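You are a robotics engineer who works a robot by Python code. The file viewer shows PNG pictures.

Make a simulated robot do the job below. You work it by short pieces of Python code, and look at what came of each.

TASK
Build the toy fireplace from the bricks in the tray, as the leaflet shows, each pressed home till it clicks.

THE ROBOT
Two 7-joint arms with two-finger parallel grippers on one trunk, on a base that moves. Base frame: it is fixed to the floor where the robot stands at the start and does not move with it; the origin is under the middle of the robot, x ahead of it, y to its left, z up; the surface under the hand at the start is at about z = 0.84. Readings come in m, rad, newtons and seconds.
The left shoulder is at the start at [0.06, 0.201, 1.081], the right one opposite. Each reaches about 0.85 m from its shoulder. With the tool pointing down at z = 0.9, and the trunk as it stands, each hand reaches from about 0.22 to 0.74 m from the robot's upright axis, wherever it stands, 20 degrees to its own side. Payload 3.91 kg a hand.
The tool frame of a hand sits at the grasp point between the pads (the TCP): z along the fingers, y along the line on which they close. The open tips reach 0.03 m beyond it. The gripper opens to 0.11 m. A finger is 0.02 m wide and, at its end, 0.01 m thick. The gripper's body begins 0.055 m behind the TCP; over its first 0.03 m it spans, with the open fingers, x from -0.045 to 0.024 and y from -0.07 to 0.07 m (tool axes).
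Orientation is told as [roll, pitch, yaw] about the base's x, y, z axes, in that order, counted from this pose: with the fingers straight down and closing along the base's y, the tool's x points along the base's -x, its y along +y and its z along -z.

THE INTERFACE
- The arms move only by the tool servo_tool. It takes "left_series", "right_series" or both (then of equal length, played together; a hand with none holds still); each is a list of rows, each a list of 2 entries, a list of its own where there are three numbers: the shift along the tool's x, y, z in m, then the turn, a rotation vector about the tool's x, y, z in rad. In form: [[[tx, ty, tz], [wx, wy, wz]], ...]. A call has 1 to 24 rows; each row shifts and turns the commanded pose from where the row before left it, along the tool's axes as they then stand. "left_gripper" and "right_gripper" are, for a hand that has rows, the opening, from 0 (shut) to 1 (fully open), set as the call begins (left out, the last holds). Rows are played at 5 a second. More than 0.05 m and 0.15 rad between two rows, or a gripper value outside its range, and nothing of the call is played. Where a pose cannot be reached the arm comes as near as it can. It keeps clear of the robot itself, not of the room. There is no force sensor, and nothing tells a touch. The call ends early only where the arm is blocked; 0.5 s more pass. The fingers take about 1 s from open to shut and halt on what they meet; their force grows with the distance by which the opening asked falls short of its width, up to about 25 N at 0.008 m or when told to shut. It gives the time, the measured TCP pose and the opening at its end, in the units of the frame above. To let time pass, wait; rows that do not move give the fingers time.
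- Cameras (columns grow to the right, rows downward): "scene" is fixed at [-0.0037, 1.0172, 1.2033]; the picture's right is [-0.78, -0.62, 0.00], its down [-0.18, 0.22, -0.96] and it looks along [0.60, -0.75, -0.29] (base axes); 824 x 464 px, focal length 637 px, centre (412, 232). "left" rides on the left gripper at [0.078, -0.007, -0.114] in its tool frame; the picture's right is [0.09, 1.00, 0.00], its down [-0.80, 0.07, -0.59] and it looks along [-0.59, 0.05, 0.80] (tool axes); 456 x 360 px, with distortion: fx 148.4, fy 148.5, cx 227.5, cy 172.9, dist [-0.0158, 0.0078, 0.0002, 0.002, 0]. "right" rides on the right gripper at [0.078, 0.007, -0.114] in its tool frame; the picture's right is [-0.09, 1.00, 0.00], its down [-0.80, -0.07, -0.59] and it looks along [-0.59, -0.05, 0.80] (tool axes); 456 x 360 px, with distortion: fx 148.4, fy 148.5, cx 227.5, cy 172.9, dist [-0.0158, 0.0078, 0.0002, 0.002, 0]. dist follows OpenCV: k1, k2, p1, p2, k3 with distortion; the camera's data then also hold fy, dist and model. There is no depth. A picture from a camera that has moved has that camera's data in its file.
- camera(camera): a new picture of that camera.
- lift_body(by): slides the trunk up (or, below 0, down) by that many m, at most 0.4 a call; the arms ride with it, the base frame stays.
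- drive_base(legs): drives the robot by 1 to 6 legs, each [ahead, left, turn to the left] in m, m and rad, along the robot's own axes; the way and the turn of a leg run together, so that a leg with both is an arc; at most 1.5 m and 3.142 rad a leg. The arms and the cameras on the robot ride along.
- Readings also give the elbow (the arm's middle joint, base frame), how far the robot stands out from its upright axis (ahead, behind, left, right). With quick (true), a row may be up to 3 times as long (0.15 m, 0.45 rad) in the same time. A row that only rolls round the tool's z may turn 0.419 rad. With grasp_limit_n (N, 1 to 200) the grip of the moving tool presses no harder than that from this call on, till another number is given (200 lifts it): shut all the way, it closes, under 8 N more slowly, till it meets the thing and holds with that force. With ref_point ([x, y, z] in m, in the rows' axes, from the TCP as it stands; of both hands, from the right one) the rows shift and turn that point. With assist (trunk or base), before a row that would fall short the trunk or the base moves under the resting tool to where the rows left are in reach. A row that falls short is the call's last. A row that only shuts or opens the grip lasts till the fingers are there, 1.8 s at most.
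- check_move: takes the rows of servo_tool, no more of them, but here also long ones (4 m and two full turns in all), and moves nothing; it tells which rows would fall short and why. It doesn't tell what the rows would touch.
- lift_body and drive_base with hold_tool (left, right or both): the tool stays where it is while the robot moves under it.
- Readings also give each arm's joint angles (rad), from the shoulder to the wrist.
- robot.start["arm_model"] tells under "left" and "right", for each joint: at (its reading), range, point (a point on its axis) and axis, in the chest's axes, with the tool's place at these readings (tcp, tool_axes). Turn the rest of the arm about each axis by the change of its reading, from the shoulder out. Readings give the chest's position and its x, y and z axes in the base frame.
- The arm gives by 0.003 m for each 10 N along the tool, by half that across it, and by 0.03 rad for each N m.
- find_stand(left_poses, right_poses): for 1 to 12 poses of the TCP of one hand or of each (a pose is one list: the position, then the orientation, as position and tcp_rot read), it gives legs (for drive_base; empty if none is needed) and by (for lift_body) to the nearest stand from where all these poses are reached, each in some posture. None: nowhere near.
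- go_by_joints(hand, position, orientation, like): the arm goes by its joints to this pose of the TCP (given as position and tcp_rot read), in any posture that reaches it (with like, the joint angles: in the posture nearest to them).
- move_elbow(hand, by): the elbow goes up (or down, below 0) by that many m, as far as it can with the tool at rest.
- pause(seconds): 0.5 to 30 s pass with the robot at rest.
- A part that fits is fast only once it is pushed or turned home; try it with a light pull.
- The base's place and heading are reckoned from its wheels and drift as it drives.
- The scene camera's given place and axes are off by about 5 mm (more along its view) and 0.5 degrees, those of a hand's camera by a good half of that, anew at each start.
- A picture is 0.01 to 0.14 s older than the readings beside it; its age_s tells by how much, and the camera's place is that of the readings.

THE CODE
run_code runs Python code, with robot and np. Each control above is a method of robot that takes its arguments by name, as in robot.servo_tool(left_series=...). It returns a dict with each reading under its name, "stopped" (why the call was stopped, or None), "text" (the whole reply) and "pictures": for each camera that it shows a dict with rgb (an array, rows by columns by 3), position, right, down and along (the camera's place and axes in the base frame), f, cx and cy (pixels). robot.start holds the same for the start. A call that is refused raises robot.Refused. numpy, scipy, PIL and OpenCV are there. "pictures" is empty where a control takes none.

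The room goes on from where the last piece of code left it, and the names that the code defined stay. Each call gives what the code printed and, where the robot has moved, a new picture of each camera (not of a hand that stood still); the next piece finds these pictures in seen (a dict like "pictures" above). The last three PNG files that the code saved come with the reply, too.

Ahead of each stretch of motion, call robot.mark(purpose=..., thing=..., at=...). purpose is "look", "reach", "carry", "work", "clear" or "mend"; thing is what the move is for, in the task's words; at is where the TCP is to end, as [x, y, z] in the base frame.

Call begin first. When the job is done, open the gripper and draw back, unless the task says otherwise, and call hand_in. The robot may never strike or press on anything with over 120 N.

Request:
begin()

```text
The code runs in /workdir/runs/start0.
t: 0.0
left_position: [0.4388, 0.3857, 1.1156]
left_tcp_rot: [0.002, 0.003, 0.0]
left_finger_gap: 0.1097
left_joint angles: [0.197, 0.232, -0.045, 1.463, -0.337, 1.37, -0.185]
left_elbow: [0.1368, 0.3289, 1.3872]
right_position: [0.4443, -0.0389, 1.1082]
right_tcp_rot: [0.0, 0.002, 0.0]
right_finger_gap: 0.11
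right_joint angles: [-0.471, 0.508, 0.11, 1.499, -0.356, 1.347, 0.688]
right_elbow: [0.2092, -0.2306, 1.3845]
trunk travel left (down, up): [-0.525, 0.065]
robot x, y, heading: [-0.0, 0.0003, 0.001]
stands out: [0.497, 0.287, 0.456, 0.303]
chest position: [0.0014, 0.0011, 1.0808]
chest axes: [[1.0, 0.0, -0.0017], [0.0, 1.0, -0.0007], [0.0017, 0.0007, 1.0]]
at 0 s; pictures: scene, right, left
```

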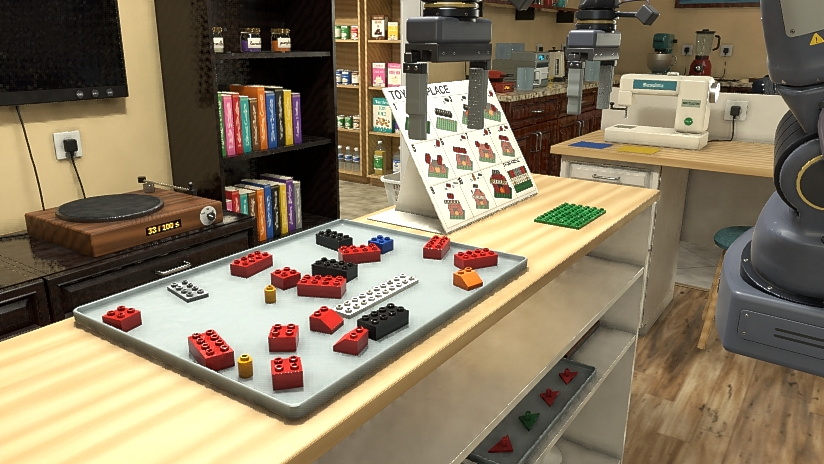

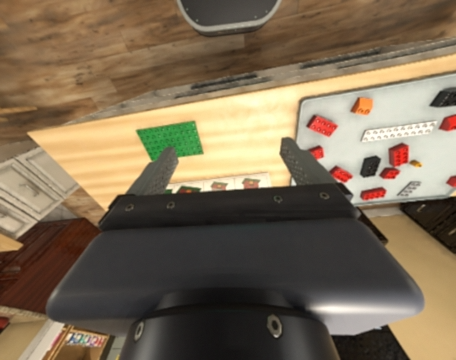

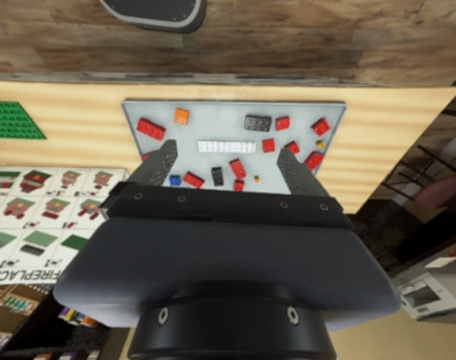

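```python
from PIL import Image
import cv2, os
print(robot.start.keys())
P=robot.start['pictures']
for k,v in P.items():
    print(k,{a:(b if a!='rgb' else b.shape) for a,b in v.items()})
def crop(img,box,s,name):
    im=Image.fromarray(img).crop(box); im=im.resize((im.width*s,im.height*s),Image.LANCZOS); im.save(name)
crop(P['scene']['rgb'],(370,60,630,250),5,'a.png')
crop(P['scene']['rgb'],(60,200,540,430),3,'b.png')
crop(P['left']['rgb'],(0,80,360,300),4,'c.png')
print(robot.start['arm_model'])
print(os.getcwd())
```

```text
dict_keys(['stopped', 'text', 't', 'left_position', 'left_tcp_rot', 'left_finger_gap', 'left_joint angles', 'left_elbow', 'right_position', 'right_tcp_rot', 'right_finger_gap', 'right_joint angles', 'right_elbow', 'trunk travel left (down, up)', 'robot x, y, heading', 'stands out', 'chest position', 'chest axes', 'pictures', 'arm_model'])
scene {'position': array([-0.0037,  1.0172,  1.2033]), 'right': array([-0.7826, -0.6225,  0.    ]), 'down': array([-0.1789,  0.2249, -0.9578]), 'along': array([ 0.5963, -0.7496, -0.2874]), 'f': 637.4, 'cx': 412.0, 'cy': 232.0, 'age_s': 0.064, 'rgb': (464, 824, 3)}
right {'position': array([ 0.3659, -0.0321,  1.2219]), 'right': array([ 8.740e-02,  9.961e-01, -7.000e-04]), 'down': array([ 0.8015, -0.0699,  0.5939]), 'along': array([ 0.5916, -0.0524, -0.8045]), 'f': 148.4, 'cx': 227.5, 'cy': 172.9, 'fy': 148.5, 'dist': array([-0.0158,  0.0078,  0.0002,  0.002 ,  0.    ]), 'model': 'radial', 'age_s': 0.026, 'rgb': (360, 456, 3)}
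left {'position': array([0.3624, 0.3795, 1.2296]), 'right': array([-8.630e-02,  9.963e-01,  1.000e-04]), 'down': array([0.8005, 0.0693, 0.5953]), 'along': array([ 0.5931,  0.0515, -0.8034]), 'f': 148.4, 'cx': 227.5, 'cy': 172.9, 'fy': 148.5, 'dist': array([-0.0158,  0.0078,  0.0002,  0.002 ,  0.    ]), 'model': 'radial', 'age_s': 0.041, 'rgb': (360, 456, 3)}
{'left': {'at': [0.19652, 0.233, -0.04468, 1.46276, -0.33598, 1.37078, -0.18483], 'range': [[-2.25147, 2.25147], [-1.46608, 2.05949], [-2.56563, 2.56563], [0.03491, 2.6529], [-2.86234, 2.86234], [-2.00713, 2.00713], [-3.00197, 3.00197]], 'point': [[0.0584, 0.1455, -0.1508], [0.0581, 0.2006, 0.0005], [0.0809, 0.2387, 0.0917], [0.1341, 0.3275, 0.3044], [0.2303, 0.3455, 0.2848], [0.4348, 0.3837, 0.2432], [0.435, 0.3838, 0.1732]], 'axis': [[-0.0016, 0.3422, 0.9396], [-0.1947, 0.9215, -0.336], [-0.2248, -0.3753, -0.8992], [-0.2371, 0.9162, -0.3231], [-0.9639, -0.1803, 0.1962], [-0.1838, 0.983, 0.0003], [-0.0025, -0.0007, 1.0]], 'slides': [False, False, False, False, False, False, False], 'tcp': [0.4353, 0.3839, 0.0382], 'tool_axes': [[-1.0, -0.0001, -0.0025], [-0.0001, 1.0, 0.0007], [0.0025, 0.0007, -1.0]]}, 'right': {'at': [-0.47054, 0.50876, 0.10996, 1.49906, -0.35535, 1.34705, 0.68801], 'range': [[-2.25147, 2.25147], [-1.46608, 2.05949], [-2.56563, 2.56563], [0.03491, 2.6529], [-2.86234, 2.86234], [-2.00713, 2.00713], [-3.00197, 3.00197]], 'point': [[0.0584, -0.1469, -0.151], [0.0581, -0.2022, 0.0002], [0.102, -0.2116, 0.0911], [0.2043, -0.2336, 0.3033], [0.2796, -0.1717, 0.2814], [0.4395, -0.0403, 0.2348], [0.4397, -0.0402, 0.1648]], 'axis': [[0.0016, 0.3436, -0.9391], [-0.4539, 0.8371, 0.3055], [0.4326, -0.0927, 0.8968], [-0.5366, 0.7729, 0.3387], [0.7537, 0.6195, -0.2195], [-0.6351, 0.7724, -0.0008], [0.0024, 0.0009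, -1.0]], 'slides': [False, False, False, False, False, False, False], 'tcp': [0.44, -0.0401, 0.0298], 'tool_axes': [[-1.0, -0.0001, -0.0024], [-0.0001, 1.0, 0.0009], [0.0024, 0.0009, -1.0]]}}
/workdir/runs/start0
at 0 s; pictures: a.png, b.png, c.png
```

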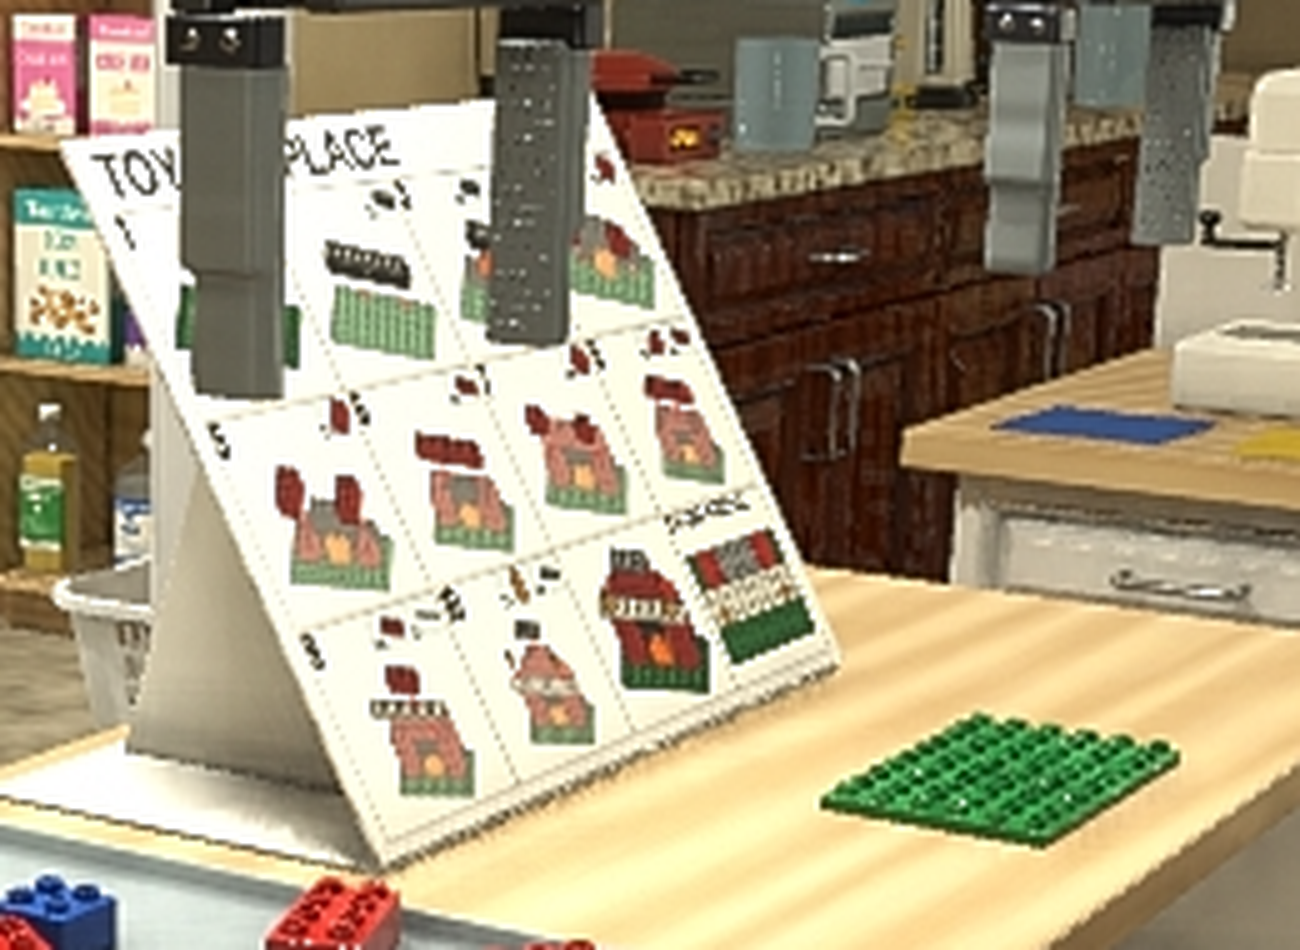

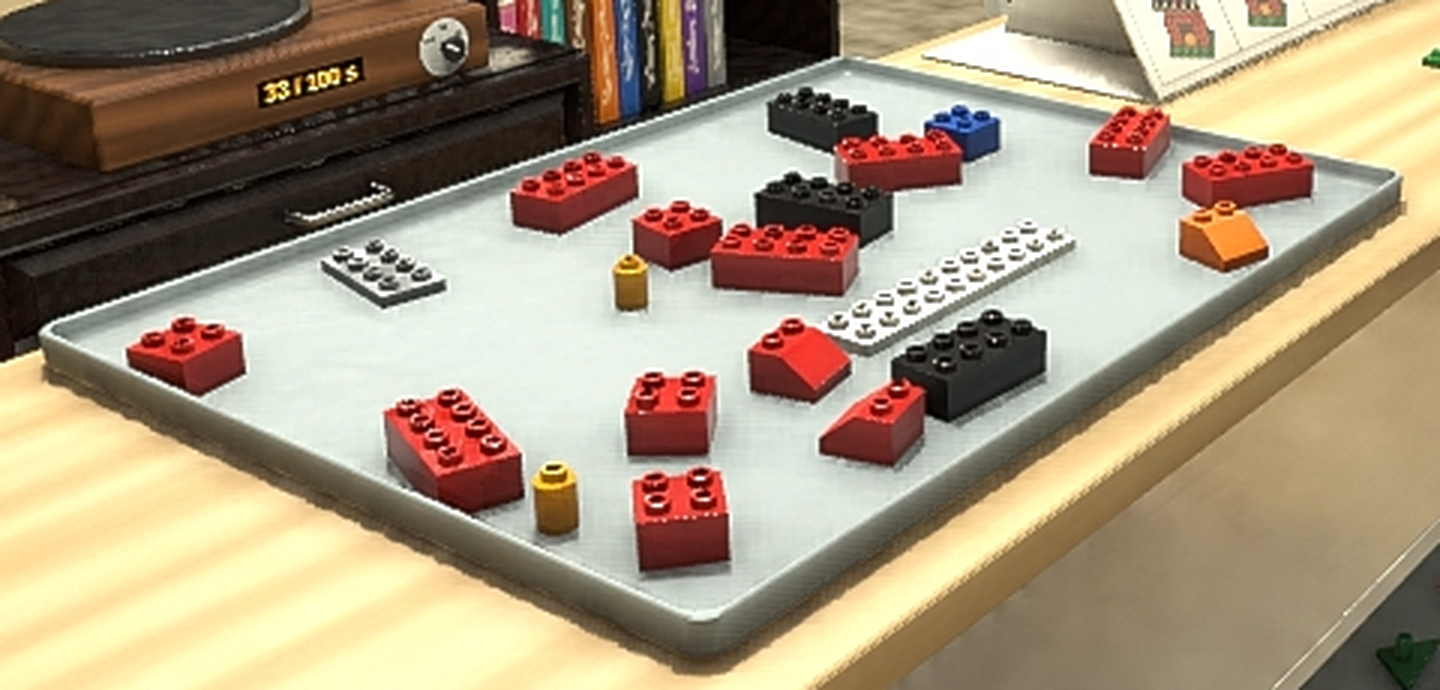

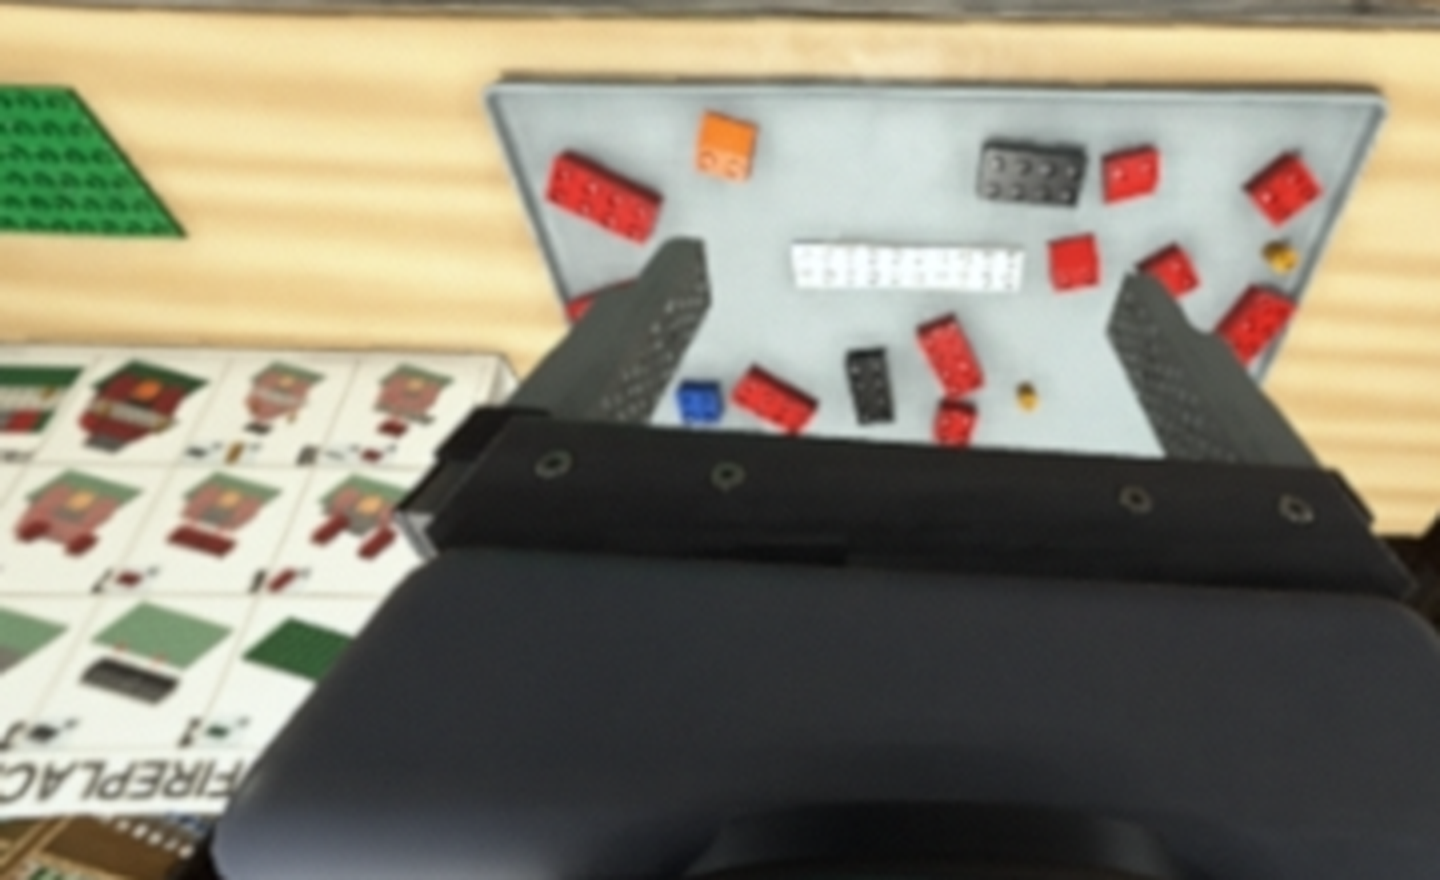

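```python
from scipy.spatial.transform import Rotation as Rot
np.set_printoptions(precision=4,suppress=True,linewidth=160)
def camK(p):
    return np.array([[p['f'],0,p['cx']],[0,p.get('fy',p['f']),p['cy']],[0,0,1]],float), np.array(p.get('dist',np.zeros(5)),float)
def camR(p): return np.array([p['right'],p['down'],p['along']],float).T
def ray(p,uv):
    K,d=camK(p); uv=np.array(uv,float).reshape(-1,1,2)
    n=cv2.undistortPoints(uv,K,d).reshape(-1,2)
    v=np.c_[n,np.ones(len(n))]@camR(p).T
    return v
def onz(p,uv,z):
    v=ray(p,uv); o=np.array(p['position'])
    return o+v*((z-o[2])/v[:,2:3])
def proj(p,X):
    K,d=camK(p); X=np.array(X,float).reshape(-1,3)
    c=(X-np.array(p['position']))@np.linalg.inv(camR(p)).T
    return cv2.projectPoints(c,np.zeros(3),np.zeros(3),K,d)[0].reshape(-1,2)
def tri(obs):
    A=np.zeros((3,3));b=np.zeros(3)
    for p,uv in obs:
        v=ray(p,uv)[0];v/=np.linalg.norm(v);M=np.eye(3)-np.outer(v,v);A+=M;b+=M@np.array(p['position'])
    X=np.linalg.solve(A,b)
    return X,[proj(p,X)[0]-uv for p,uv in obs]
S=P['scene'];L0=P['left'];R0=P['right']
def a2(u,v): return (370+u/5-.4,60+v/5-.4)
print('plate',onz(S,[a2(822,800),a2(1045,838),a2(1180,757),a2(980,720)],0.846))
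print('plate R',onz(R0,[(137,130),(195,121),(203,154),(152,160)],0.846))
print('leaflet bottom',onz(S,[a2(385,868),a2(840,668),a2(0,795)],0.84))
print('tray',onz(S,[(75,312),(297,407),(527,259),(341,220)],0.855))
print('tray L',onz(L0,[(122,102),(346,104)],0.855))
print(tri([(S,a2(62,142)),(L0,(60,283))]))
crop(R0['rgb'],(100,60,456,230),4,'a.png')
```

```text
plate [[ 0.5945 -0.1435  0.846 ]
 [ 0.4976 -0.1483  0.846 ]
 [ 0.5053 -0.3041  0.846 ]
 [ 0.6032 -0.3109  0.846 ]]
plate R [[ 0.4829 -0.2804  0.846 ]
 [ 0.474  -0.1238  0.846 ]
 [ 0.5688 -0.1211  0.846 ]
 [ 0.5752 -0.2765  0.846 ]]
leaflet bottom [[ 0.6916  0.0336  0.84  ]
 [ 0.7146 -0.3877  0.84  ]
 [ 0.8827  0.0481  0.84  ]]
tray [[0.8402 0.682  0.855 ]
 [0.4319 0.653  0.855 ]
 [0.4716 0.112  0.855 ]
 [0.8844 0.1321 0.855 ]]
tray L [[0.4547 0.1394 0.855 ]
 [0.4146 0.6626 0.855 ]]
(array([ 0.9088, -0.0444,  1.0929]), [array([5.2831, 6.2864]), array([-0.0524,  6.9926])])
at 0 s; pictures: a.png
```

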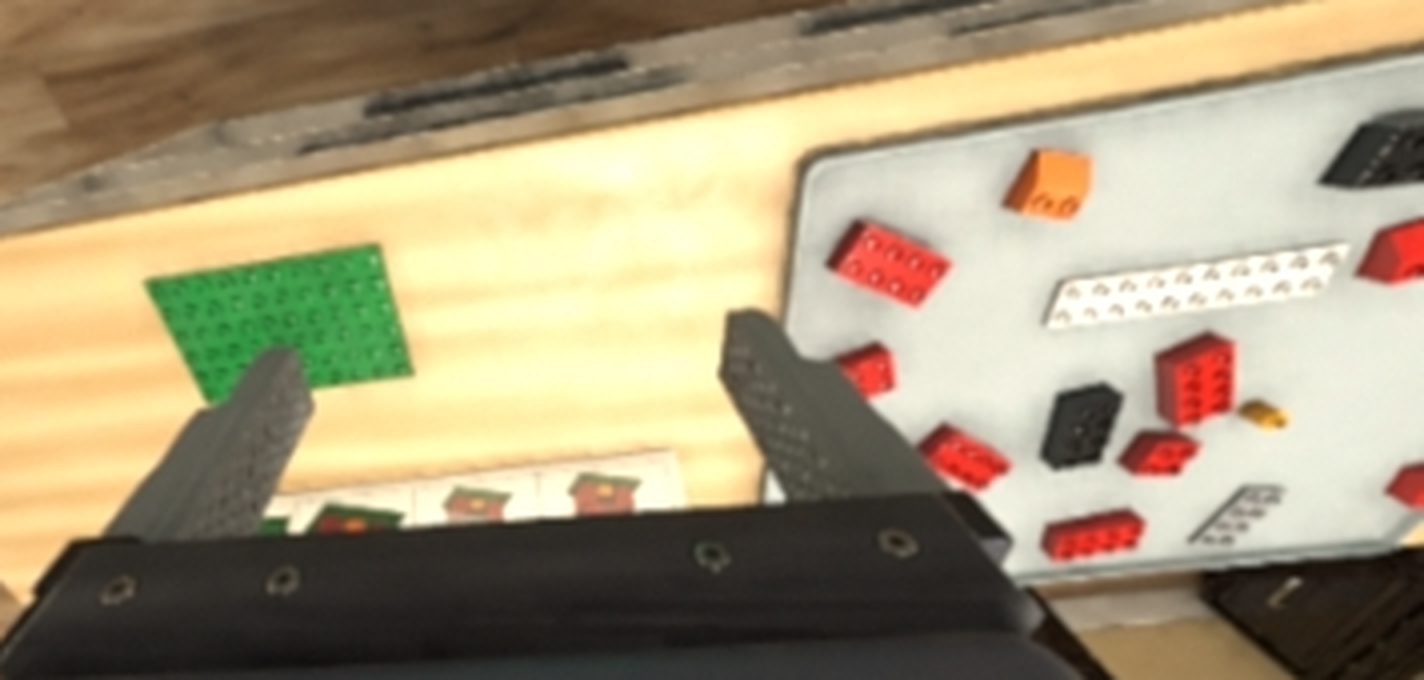

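```python
print(tri([(L0,(124.6,169)),(R0,(268.4,172.2))]))
print(tri([(L0,(124.6,169)),(R0,(268.4,172.2)),(S,a2(385,868))]))
print('plate corner',tri([(L0,(46.4,139)),(R0,(202.9,153.4))]), tri([(L0,(18.4,101.8)),(R0,(194.7,120.4))]))
ims=[robot.camera(camera='scene')['pictures']['scene']['rgb'].astype(np.float32) for i in range(8)]
Sm=np.mean(ims,0)
src=np.float32([a2(62,142),a2(592,90),a2(840,668),a2(385,868)])
dst=np.float32([(0,0),(1400,0),(1400,1000),(0,1000)])
H=cv2.getPerspectiveTransform(src,dst)
Image.fromarray(np.clip(cv2.warpPerspective(Sm,H,(1400,1000),flags=cv2.INTER_CUBIC),0,255).astype(np.uint8)).save('a.png')
# leaflet pose by PnP assuming a rectangle
from scipy.optimize import least_squares
def leaf(q):
    o=q[:3];yaw,tilt,W,Hh=q[3:]
    e1=np.array([np.sin(yaw),-np.cos(yaw),0]); f=np.array([np.cos(yaw),np.sin(yaw),0])
    e2=f*np.sin(tilt)+np.array([0,0,1])*np.cos(tilt)
    return o,e1,e2,W,Hh
def res(q):
    o,e1,e2,W,Hh=leaf(q)
    X=[o+e2*Hh,o+e2*Hh+e1*W,o+e1*W,o]
    return np.r_[(proj(S,X)-src).ravel(),(o-np.array([0.672,0.047,0.845]))*100]
r=least_squares(res,[0.67,0.05,0.845,0.05,0.5,0.42,0.3]);print(r.x,r.fun)
```

```text
(array([0.6585, 0.0734, 0.8408]), [array([ 0.0654, -0.9589]), array([0.0814, 0.9622])])
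(array([0.6568, 0.0751, 0.8494]), [array([-1.0516,  0.1707]), array([1.2797, 2.1022]), array([2.3186, 3.5462])])
plate corner (array([ 0.5771, -0.1245,  0.832 ]), [array([-0.1058, -0.8851]), array([0.0912, 0.8325])]) (array([ 0.4798, -0.1278,  0.832 ]), [array([-0.6532, -1.4792]), array([0.2184, 1.2988])])
[0.6794 0.0519 0.846  0.0573 0.5115 0.4214 0.3093] [ 0.5173 -0.2432 -0.5833  0.2788  0.5448 -0.3435 -0.3149  0.3163  0.7414  0.4888  0.0968]
at 0 s; pictures: a.png
```

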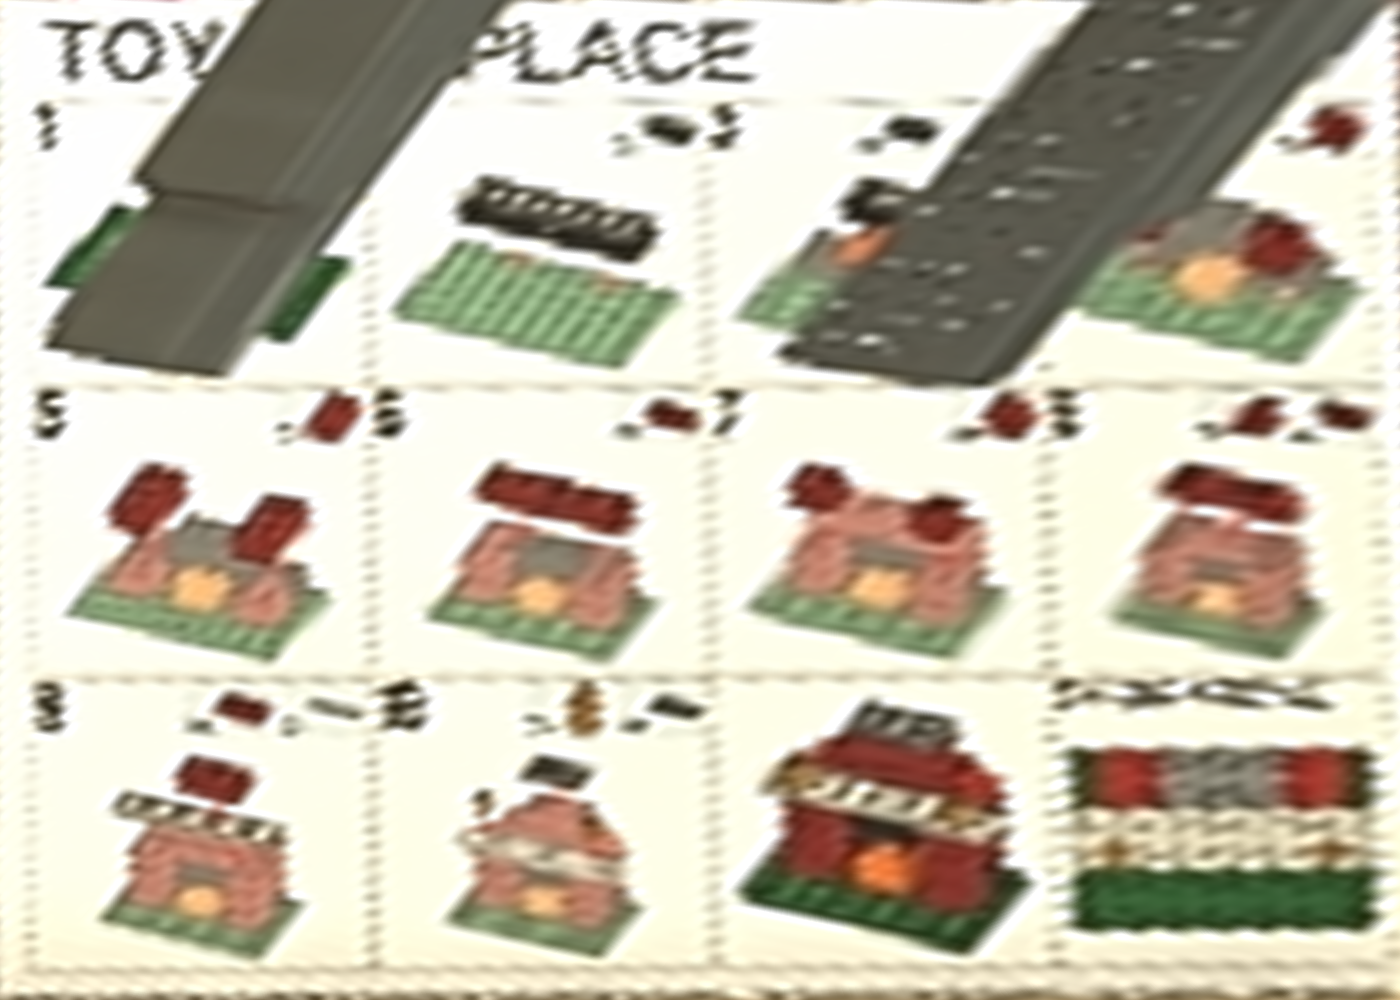

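```python
def b2(u,v): return (60+u/3-.33,200+v/3-.33)
def c2(u,v): return (u/4-.375,80+v/4-.375)
def r2(u,v): return (100+u/4-.375,60+v/4-.375)
# top centres: scene, left, right
obs={'r24a':(b2(1248,163),c2(597,200),r2(897,265)),
'white':(b2(945,283),c2(908,265),r2(1197,283)),
'k24a':(b2(968,345),c2(1036,175),None),
'k24b':(b2(823,195),c2(868,387),r2(1090,428)),
'r24b':(b2(787,242),c2(953,356),r2(1203,383)),
'r24c':(b2(897,147),c2(772,402),r2(970,457)),
'blue':(b2(962,120),c2(697,403),None),
'r22a':(b2(680,497),c2(1290,190),None),
'y1':(b2(555,468),c2(1287,258),None),
'y2':(b2(630,260),c2(1030,398),r2(1276,415)),
}
for k,(s,l,r_) in obs.items():
    o=[(S,s),(L0,l)]+([(R0,r_)] if r_ else [])
    X,e=tri(o);print(k,X,np.round(np.ravel(e),1))
rough={'k24c':b2(822,107),'r24d':b2(1130,125),'r24e':b2(574,178),'r22b':b2(678,218),'grey':b2(383,270),'r22c':b2(186,340),'r24f':b2(450,427),'r22d':b2(672,393),'s1':b2(782,338),'s2':b2(893,398),'or':b2(1213,216)}
for k,v in rough.items(): print(k,onz(S,[v],0.868)[0])
print('base front',onz(R0,[(230,33)],0.25),onz(L0,[(170,29)],0.25),tri([(R0,(232,33)),(L0,(168,28))]))
print('counter edge',onz(L0,[(5,82),(228,83),(450,87)],0.84), onz(R0,[(28,132),(250,88)],0.84))
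```

```text
r24a [0.5128 0.1931 0.87  ] [ 4.3  3.9 -0.7  0.6  1.8  2.8]
white [0.5477 0.3946 0.8564] [6.  4.6 0.5 0.7 1.4 3. ]
k24a [0.4758 0.4663 0.875 ] [3.7 1.5 0.8 2. ]
k24b [0.6503 0.3716 0.8679] [5.8 6.1 0.3 1.2 1.9 2.7]
r24b [0.6161 0.4314 0.8682] [ 5.2  6.9 -0.4  1.4  3.   2.3]
r24c [0.671  0.295  0.8686] [ 5.2  6.3 -0.1  1.1  2.1  3. ]
blue [0.6731 0.2422 0.8778] [3.8 2.  1.  2.1]
r22a [0.472  0.6248 0.8725] [4.4 2.6 0.8 2. ]
y1 [0.5162 0.6432 0.8756] [5.3 3.7 1.1 2.4]
y2 [0.6491 0.4971 0.8699] [ 6.   8.  -0.1  1.3  3.3  2.9]
k24c [0.7893 0.2467 0.868 ]
r24d [0.6235 0.1606 0.868 ]
r24e [0.8003 0.4213 0.868 ]
r22b [0.7094 0.4276 0.868 ]
grey [0.7636 0.5602 0.868 ]
r22c [0.7585 0.6587 0.868 ]
r24f [0.5991 0.6371 0.868 ]
r22d [0.5552 0.5635 0.868 ]
s1 [0.5601 0.4982 0.868 ]
s2 [0.4824 0.5115 0.868 ]
or [0.5    0.2573 0.868 ]
base front [[ 0.2462 -0.0114  0.25  ]] [[0.2518 0.0908 0.25  ]] (array([0.2184, 0.006 , 0.001 ]), [array([0.0241, 0.4051]), array([-0.0626, -0.4208])])
counter edge [[ 0.4408 -0.1154  0.84  ]
 [ 0.3977  0.3835  0.84  ]
 [ 0.3656  0.8837  0.84  ]] [[ 0.4646 -0.5784  0.84  ]
 [ 0.4141  0.0141  0.84  ]]
at 0 s; pictures: none, as the robot has not moved
```

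```python
RD=np.diag([-1.,1,-1])
def rpy2R(r): return Rot.from_euler('xyz',r).as_matrix()@RD
def R2rpy(R): return Rot.from_matrix(R@RD).as_euler('xyz')
def RY(yaw_deg,pitch_deg=0,roll_deg=0): return rpy2R(np.radians([roll_deg,pitch_deg,yaw_deg]))
AM=robot.start['arm_model']
def fk(hand,q,full=False):
    m=AM[hand];R=np.eye(3);t=np.zeros(3);ax=[];pt=[]
    for i in range(7):
        a=np.array(m['axis'][i]);a=a/np.linalg.norm(a);p=np.array(m['point'][i])
        ax.append(R@a);pt.append(R@p+t)
        Ri=Rot.from_rotvec(a*(q[i]-m['at'][i])).as_matrix()
        t=R@(p-Ri@p)+t;R=R@Ri
    tcp=R@np.array(m['tcp'])+t;Rt=R@np.array(m['tool_axes']).T
    return (tcp,Rt,np.array(ax),np.array(pt)) if full else (tcp,Rt)
poses=[[0.77,0.66,0.88,0,0,0],[0.80,0.43,0.88,0,0,0],[0.79,0.25,0.88,0,0,0],[0.53,-0.27,0.88,0,0,0],[0.56,-0.27,1.0,0,0,1.57],[0.47,0.63,0.88,0,0,0],[0.48,0.25,0.88,0,0,0]]
r=robot.find_stand(left_poses=poses);print(r['text'])
r=robot.find_stand(left_poses=poses[1:]);print(r['text'])
for h in ['left','right']:
    pts=np.array(AM[h]['point']);print(np.linalg.norm(np.diff(pts,axis=0),axis=1), np.linalg.norm(pts[5]-pts[1]), np.linalg.norm(np.array(AM[h]['tcp'])-pts[5]))
m=AM['left']
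for q4 in [0.035,0.2,0.35,0.5,0.8]:
    q=np.array(m['at']);q[3]=q4
    tcp,Rt,ax,pt=fk('left',q,True);print(q4,np.linalg.norm(pt[5]-pt[1]))
```

```text
legs: None
by: None
legs: [[0.075, 0.075, 0.0], [0.0, 0.0, -1.047]]
by: 0.0
[0.161  0.1014 0.2366 0.0998 0.2122 0.07  ] 0.484078289122741 0.20500070731585296
[0.161  0.1014 0.2366 0.0999 0.2121 0.07  ] 0.4761457024903197 0.20500070731585296
0.035 0.6498565091637618
0.2 0.6467183465043678
0.35 0.6400530693236302
0.5 0.629795322368782
0.8 0.5987543458794905
at 0 s; pictures: scene
```

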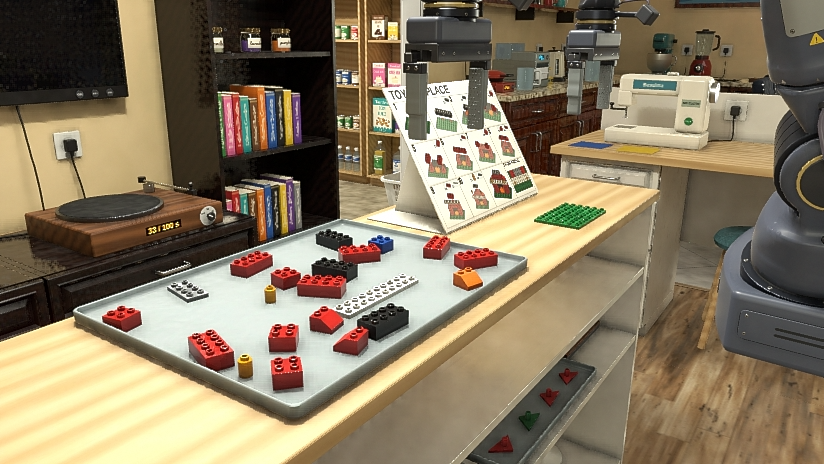

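```python
im=Image.new('RGB',(1440,960))
im.paste(Image.fromarray(R0['rgb']).crop((140,0,320,60)).resize((1440,480),Image.BICUBIC),(0,0))
im.paste(Image.fromarray(L0['rgb']).crop((70,0,250,60)).resize((1440,480),Image.BICUBIC),(0,480))
im.save('a.png')
for z in [0.02,0.1,0.2,0.3]:
    print(z,onz(R0,[(178,0),(183,15),(193,29),(205,35),(232,33),(258,28),(270,19),(281,0)],z)[:,:2].round(3).tolist())
    print(z,onz(L0,[(100,0),(110,13),(125,22),(160,28),(190,31),(200,24),(205,0)],z)[:,:2].round(3).tolist())
```

```text
0.02 [[0.062, -0.279], [0.12, -0.267], [0.181, -0.223], [0.213, -0.157], [0.219, 0.005], [0.211, 0.159], [0.18, 0.226], [0.113, 0.278]]
0.02 [[0.147, -0.34], [0.191, -0.306], [0.219, -0.234], [0.226, -0.035], [0.225, 0.141], [0.19, 0.201], [0.094, 0.231]]
0.1 [[0.083, -0.262], [0.136, -0.251], [0.193, -0.21], [0.223, -0.148], [0.229, 0.003], [0.222, 0.146], [0.193, 0.208], [0.13, 0.258]]
0.1 [[0.161, -0.293], [0.202, -0.261], [0.229, -0.193], [0.235, -0.008], [0.234, 0.157], [0.201, 0.213], [0.112, 0.24]]
0.2 [[0.108, -0.242], [0.156, -0.232], [0.209, -0.194], [0.236, -0.138], [0.241, -0.0], [0.234, 0.13], [0.208, 0.187], [0.151, 0.232]]
0.2 [[0.179, -0.233], [0.216, -0.204], [0.24, -0.143], [0.247, 0.026], [0.245, 0.177], [0.215, 0.228], [0.134, 0.253]]
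0.3 [[0.133, -0.221], [0.177, -0.212], [0.224, -0.178], [0.249, -0.128], [0.253, -0.003], [0.247, 0.114], [0.223, 0.166], [0.172, 0.206]]
0.3 [[0.197, -0.174], [0.23, -0.147], [0.252, -0.092], [0.258, 0.061], [0.256, 0.196], [0.23, 0.243], [0.156, 0.265]]
at 0 s; pictures: a.png
```

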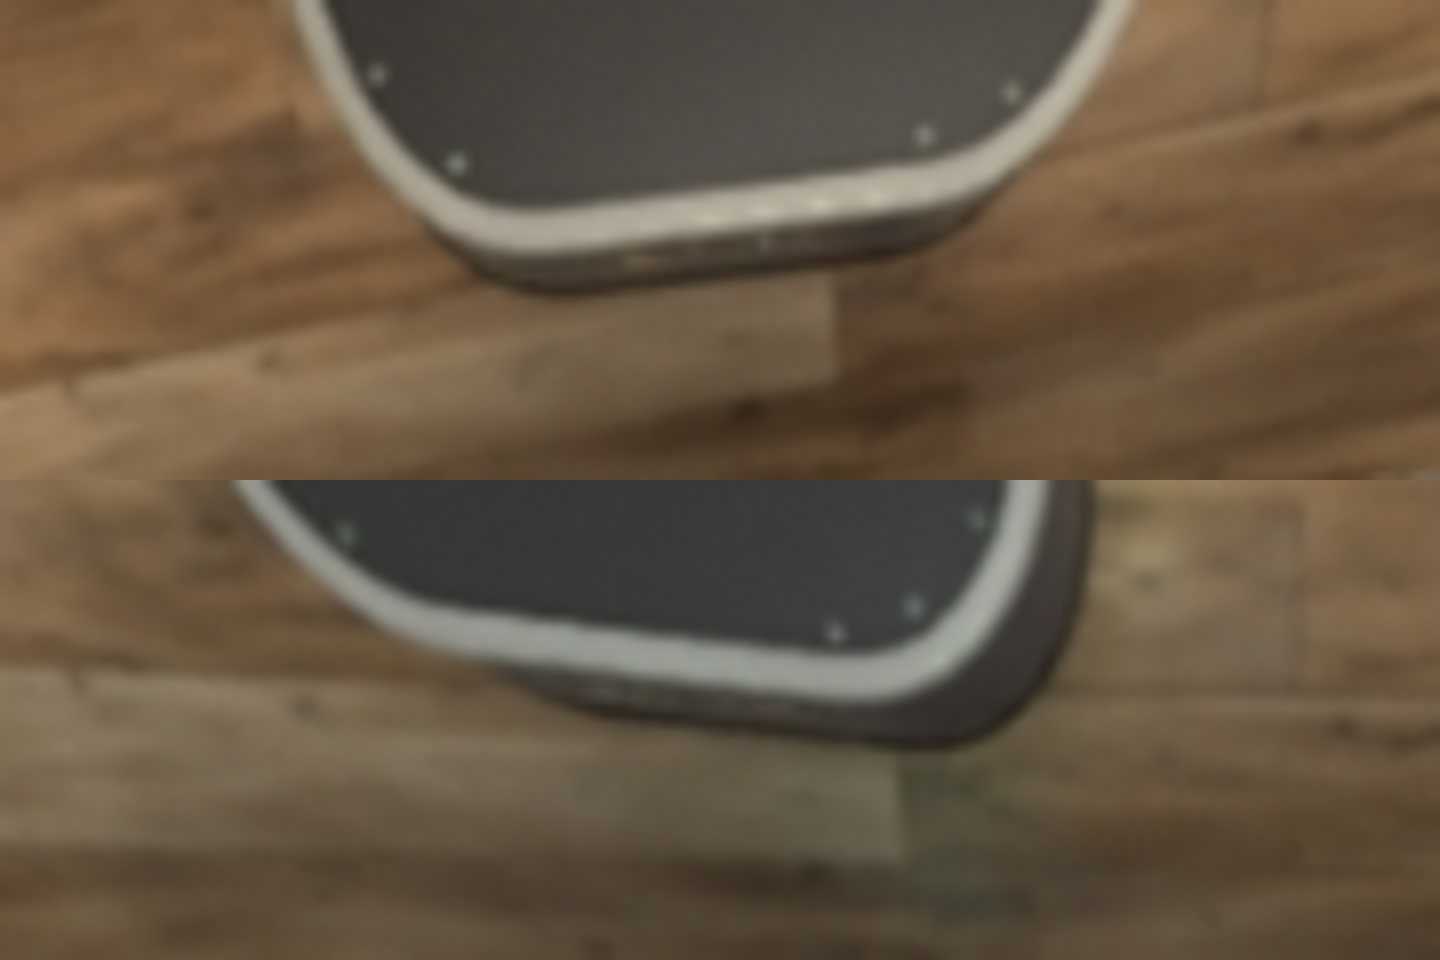

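```python
from scipy.spatial.transform import Slerp
import pickle,time
last=dict(robot.start)
def meas(hand,r=None):
    r=r or last
    return np.array(r[hand+'_position'],float),rpy2R(r[hand+'_tcp_rot'])
CMD={h:meas(h) for h in ['left','right']}
# nominal camera in tool frame
CT={}
for h in ['left','right']:
    p,R=meas(h);c=P[h]
    U,_,Vt=np.linalg.svd(R.T@camR(c))
    CT[h]=(R.T@(c['position']-p),U@Vt);print(h,CT[h])
def vcam(hand,p,R,ct=None):
    t,Rc=ct or CT[hand];M=R@Rc
    d={k:P[hand][k] for k in ['f','fy','cx','cy','dist']}
    d.update(position=p+R@t,right=M[:,0],down=M[:,1],along=M[:,2]);return d
def rows_from(p0,R0_,poses):
    rows=[];p,R=p0,R0_
    for pn,Rn in poses:
        rows.append([(R.T@(pn-p)).tolist(),Rot.from_matrix(R.T@Rn).as_rotvec().tolist()]);p,R=pn,Rn
    return rows
def path(p0,R0_,wps,vmax=0.045,wmax=0.14,blend=0.03,ease=True,nmin=2):
    """poses along a rounded polyline through wps=[(p,R),...]"""
    pts=[np.array(p0,float)]+[np.array(w[0],float) for w in wps];Rs=[R0_]+[w[1] for w in wps]
    n=len(pts);sl=Slerp(np.arange(n),Rot.from_matrix(np.array(Rs)))
    Ls=[np.linalg.norm(pts[i+1]-pts[i]) for i in range(n-1)]
    def lin(s):
        i=min(int(s),n-2);return pts[i]+(s-i)*(pts[i+1]-pts[i])
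    ss=np.linspace(0,n-1,200*(n-1)+1);X=np.array([lin(s) for s in ss])
    for i in range(1,n-1):
        b=min(blend,0.45*Ls[i-1],0.45*Ls[i])
        if b<1e-4: continue
        sa,sb=i-b/Ls[i-1],i+b/Ls[i];A,B=lin(sa),lin(sb)
        for k in np.where((ss>sa)&(ss<sb))[0]:
            t=0.5*(ss[k]-sa)/(i-sa) if ss[k]<i else 0.5+0.5*(ss[k]-i)/(sb-i)
            X[k]=(1-t)**2*A+2*t*(1-t)*pts[i]+t*t*B
    Q=sl(ss);dw=(Q[:-1].inv()*Q[1:]).magnitude();dx=np.linalg.norm(np.diff(X,axis=0),axis=1)
    c=np.r_[0,np.cumsum(np.maximum(dx/vmax,dw/wmax)+1e-9)];T=c[-1]
    if ease:
        N=max(nmin,int(np.ceil(T+1.5)))
        while True:
            w=np.ones(N)
            if N>=5: w[0]=0.55;w[-1]=0.3;w[-2]=0.7
            elif N>=3: w[0]=0.7;w[-1]=0.45
            if T/w.sum()<=1.0: break
            N+=1
    else:
        N=max(nmin,int(np.ceil(T)));w=np.ones(N)
    u=np.cumsum(w)/w.sum()*T;sk=np.clip(np.interp(u,c,ss),0,n-1);sk[-1]=n-1
    return [(np.array([np.interp(s,ss,X[:,j]) for j in range(3)]),sl([s]).as_matrix()[0]) for s in sk]
LOG=[]
def play(hand,poses,grip=None,**kw):
    global last
    for i in range(0,len(poses),24):
        seg=poses[i:i+24];a={hand+'_series':rows_from(*CMD[hand],seg)}
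        if grip is not None and i==0: a[hand+'_gripper']=float(grip)
        r=robot.servo_tool(**a,**kw);last=r;CMD[hand]=seg[-1]
        LOG.append((hand,seg[-1],{k:v for k,v in r.items() if k!='pictures'}))
        if r['stopped']:
            print('STOPPED',r['stopped'],r['text']);CMD[hand]=meas(hand);raise RuntimeError('stopped')
    return r
def rep(hand):
    p,R=meas(hand);pc,Rc=CMD[hand]
    print(hand,'at',p,'rpy',np.degrees(R2rpy(R)).round(2),'err mm',((p-pc)*1e3).round(1),'rot err',np.degrees(Rot.from_matrix(R@Rc.T).as_rotvec()).round(2),'gap',last[hand+'_finger_gap'],'q',np.round(last[hand+'_joint angles'],2))
def move(hand,wps,grip=None,kw={},**k):
    r=play(hand,path(*CMD[hand],wps,**k),grip,**kw);rep(hand);return r
def check(hand,wps):
    r=robot.check_move(**{hand+'_series':rows_from(*CMD[hand],wps)});print(r['text']);return r
LO=np.array([0.662,0.07,0.84]);_,E1,E2,LW,LH=leaf([0,0,0,0.06,0.5115,0.42,0.31]);LN=np.cross(E1,E2);print(LN)
def lookpose(a,h,d,pitch,yaw=3.5):
    R=RY(yaw,pitch);c=LO+E1*a+E2*h+LN*d
    return c-R@CT['right'][0],R
pl,Rl=lookpose(0.24,0.175,0.2,-48)
print(pl,'tip clearance',(pl+Rl[:,2]*0.03-LO)@LN,'body',(pl+Rl@np.array([-0.045,0,-0.055])-LO)@LN)
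vc=vcam('right',pl,Rl)
for h in [0.275,0.23,0.14,0.055,0.015]: print(proj(vc,[LO+E1*a+E2*h for a in [0.06,0.16,0.26,0.36]]).round().tolist())
check('right',[(pl,Rl)])
```

```text
left (array([ 0.0767, -0.006 , -0.1138]), array([[ 0.0863, -0.7987, -0.5955],
       [ 0.9963,  0.0705,  0.0499],
       [ 0.0021, -0.5976,  0.8018]]))
right (array([ 0.0786,  0.0068, -0.1135]), array([[-0.0874, -0.8003, -0.5932],
       [ 0.9962, -0.0699, -0.0524],
       [ 0.0005, -0.5955,  0.8033]]))
[-0.8704 -0.0523  0.4895]
[ 0.725  -0.1733  1.073 ] tip clearance 0.04268196214476845 body 0.11571671992070694
[[360.0, 171.0], [290.0, 176.0], [222.0, 181.0], [158.0, 185.0]]
[[370.0, 140.0], [293.0, 146.0], [219.0, 152.0], [150.0, 157.0]]
[[396.0, 56.0], [300.0, 67.0], [211.0, 76.0], [128.0, 85.0]]
[[453.0, -90.0], [313.0, -53.0], [199.0, -34.0], [95.0, -20.0]]
[[528.0, -249.0], [328.0, -156.0], [190.0, -119.0], [65.0, -104.0]]
every row is in reach
at 0 s; pictures: scene
```

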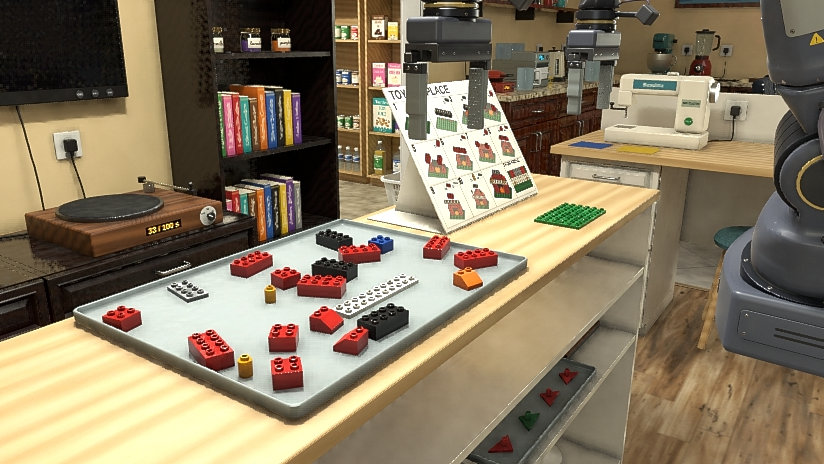

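```python
pl,Rl=lookpose(0.21,0.185,0.195,-48)
robot.mark(purpose='look',thing='leaflet',at=pl.tolist())
move('right',[(pl,Rl)],grip=0.0)
VIEWS=[]
def snap(cam,n=6,tag=None):
    rs=[robot.camera(camera=cam) for i in range(n)]
    pic=dict(rs[-1]['pictures'][cam]);pic['rgb']=np.mean([r['pictures'][cam]['rgb'].astype(np.float32) for r in rs],0)
    for k in ['position','right','down','along']: pic[k]=np.mean([r['pictures'][cam][k] for r in rs],0)
    pic['cam']=cam;pic['tag']=tag
    pic['read']={k:v for k,v in rs[-1].items() if k not in('pictures',)}
    VIEWS.append(pic);return pic
def rectify(pic,o,ex,ey,w,h,s):
    u,v=np.meshgrid(np.arange(int(w*s))/s,np.arange(int(h*s))/s)
    X=o+u[...,None]*ex+v[...,None]*ey
    uv=fproj(pic,X.reshape(-1,3)).reshape(*u.shape,2).astype(np.float32)
    return cv2.remap(pic['rgb'].astype(np.float32),uv[...,0],uv[...,1],cv2.INTER_CUBIC)
def fproj(p,X):
    K,d=camK(p);c=(np.asarray(X,float).reshape(-1,3)-np.array(p['position']))@np.linalg.inv(camR(p)).T
    z=np.maximum(c[:,2],1e-4);x=c[:,0]/z;y=c[:,1]/z;r2_=x*x+y*y;f=1+d[0]*r2_+d[1]*r2_**2+d[4]*r2_**3
    xd=x*f+2*d[2]*x*y+d[3]*(r2_+2*x*x);yd=y*f+d[2]*(r2_+2*y*y)+2*d[3]*x*y
    return np.c_[K[0,0]*xd+K[0,2],K[1,1]*yd+K[1,2]]
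def save(a,name): Image.fromarray(np.clip(a,0,255).astype(np.uint8)).save(name)
def sharp(a,s=1.0,k=1.0): return a+k*(a-cv2.GaussianBlur(a,(0,0),s))
V1=snap('right',10,'leaf1');v=dict(V1);v['rgb']=sharp(V1['rgb'],1.0,1.2)
save(rectify(v,LO+E2*0.31-E1*0.01,E1,-E2,0.45,0.24,3600),'a.png')
print(last['text'])
```

```text
right at [ 0.7321 -0.1414  1.0802] rpy [ -0.23 -48.24   3.5 ] err mm [-0.3  1.4  1. ] rot err [-0.14 -0.25 -0.18] gap 0.0001 q [-0.22  0.79 -0.08  1.2  -0.71  0.43  0.52]
t: 2.9
left_position: [0.4388, 0.3855, 1.1157]
left_tcp_rot: [0.0, 0.003, 0.0]
left_finger_gap: 0.1097
left_joint angles: [0.197, 0.232, -0.045, 1.463, -0.335, 1.372, -0.185]
left_elbow: [0.1377, 0.3292, 1.3864]
right_position: [0.7321, -0.1414, 1.0802]
right_tcp_rot: [-0.004, -0.842, 0.061]
right_finger_gap: 0.0001
right_joint angles: [-0.225, 0.791, -0.082, 1.197, -0.714, 0.431, 0.52]
right_elbow: [0.295, -0.2326, 1.3228]
right joints allow a turn about the tool's z of: [3.665, -3.665]
trunk travel left (down, up): [-0.525, 0.065]
robot x, y, heading: [-0.0, 0.0003, 0.001]
stands out: [0.761, 0.287, 0.455, 0.297]
chest position: [0.0019, 0.0009, 1.0808]
chest axes: [[1.0, 0.0, -0.0022], [0.0, 1.0, -0.0006], [0.0022, 0.0006, 1.0]]
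at 3 s; pictures: scene, right, a.png
```

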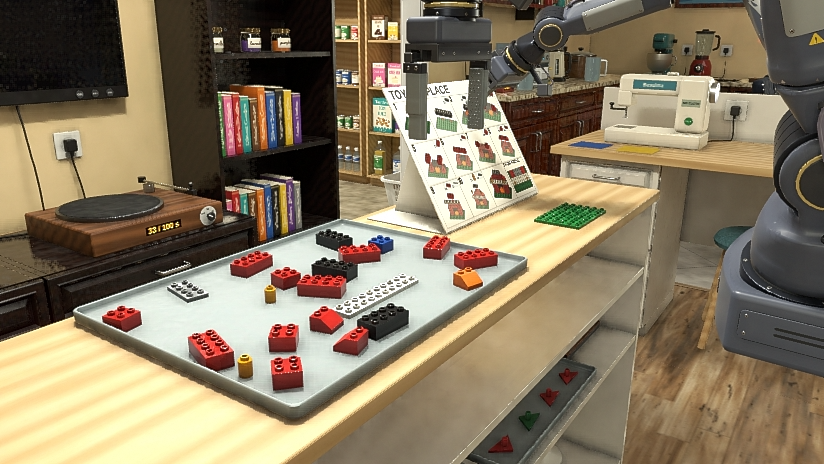

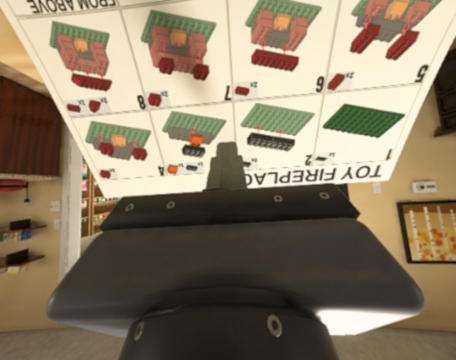

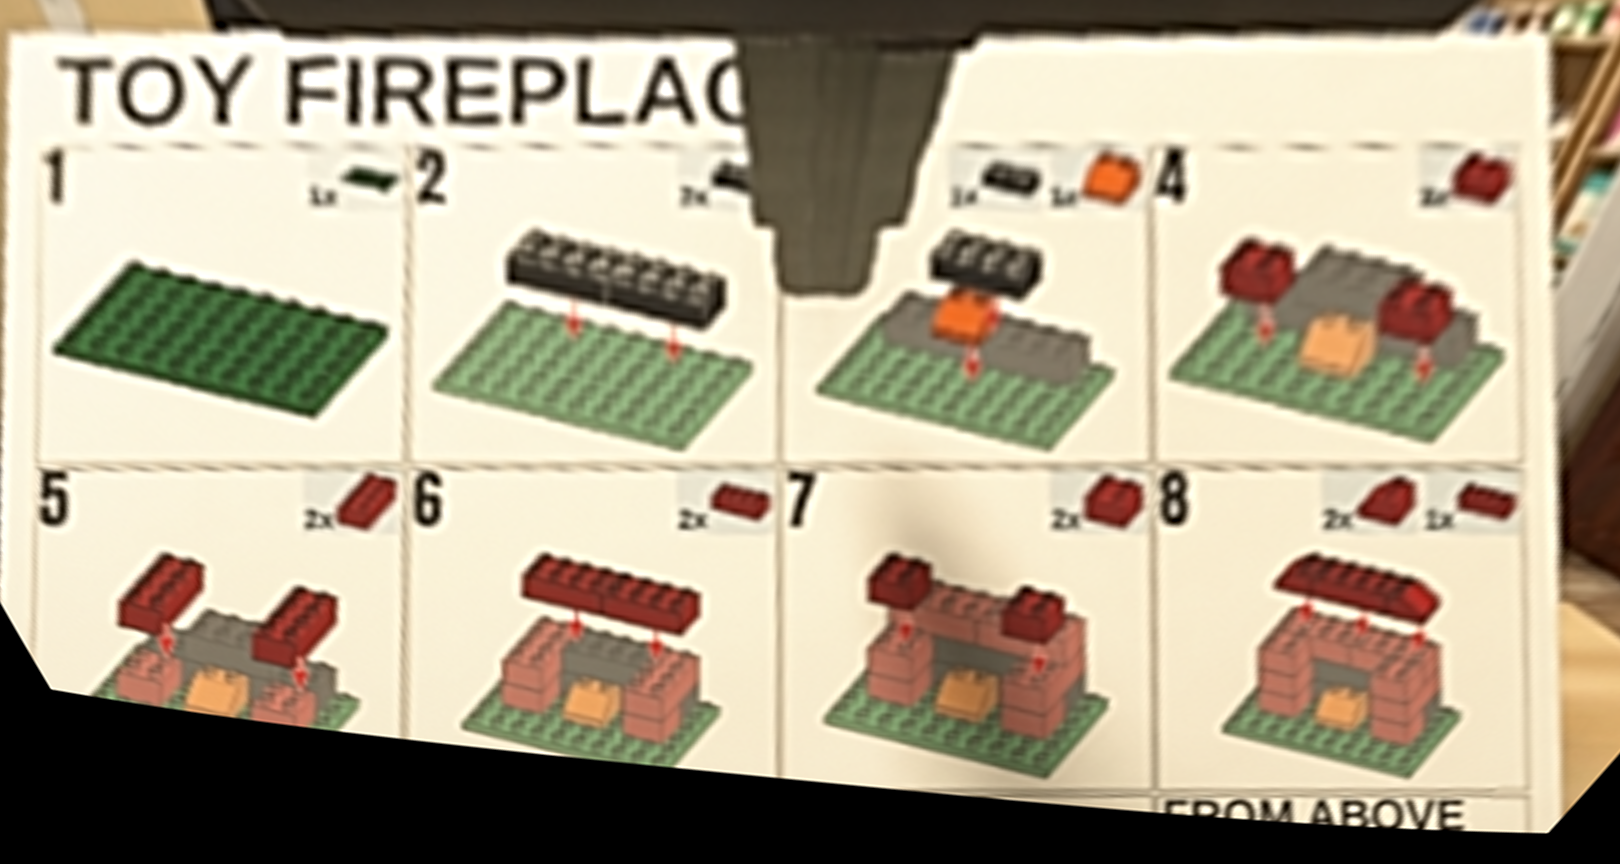

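```python
save(rectify(v,LO+E2*0.28+E1*0.10,E1,-E2,0.32,0.19,5000),'b.png')
pl,Rl=lookpose(0.225,0.075,0.185,-48)
print(pl,'tip clearance',(pl+Rl[:,2]*0.03-LO)@LN)
robot.mark(purpose='look',thing='leaflet',at=pl.tolist())
move('right',[(pl,Rl)])
V2=snap('right',10,'leaf2');v=dict(V2);v['rgb']=sharp(V2['rgb'],1.0,1.2)
save(rectify(v,LO+E2*0.19-E1*0.01,E1,-E2,0.45,0.20,3600),'a.png')
```

```text
[ 0.6883 -0.1605  0.9784] tip clearance 0.027681962144768327
right at [ 0.687  -0.1589  0.9795] rpy [ -0.17 -48.24   3.61] err mm [-1.3  1.6  1.1] rot err [-0.1  -0.25 -0.02] gap 0.0001 q [-0.38  0.86 -0.45  1.5  -0.78  0.02  0.78]
at 4 s; pictures: scene, right, b.png, a.png
```

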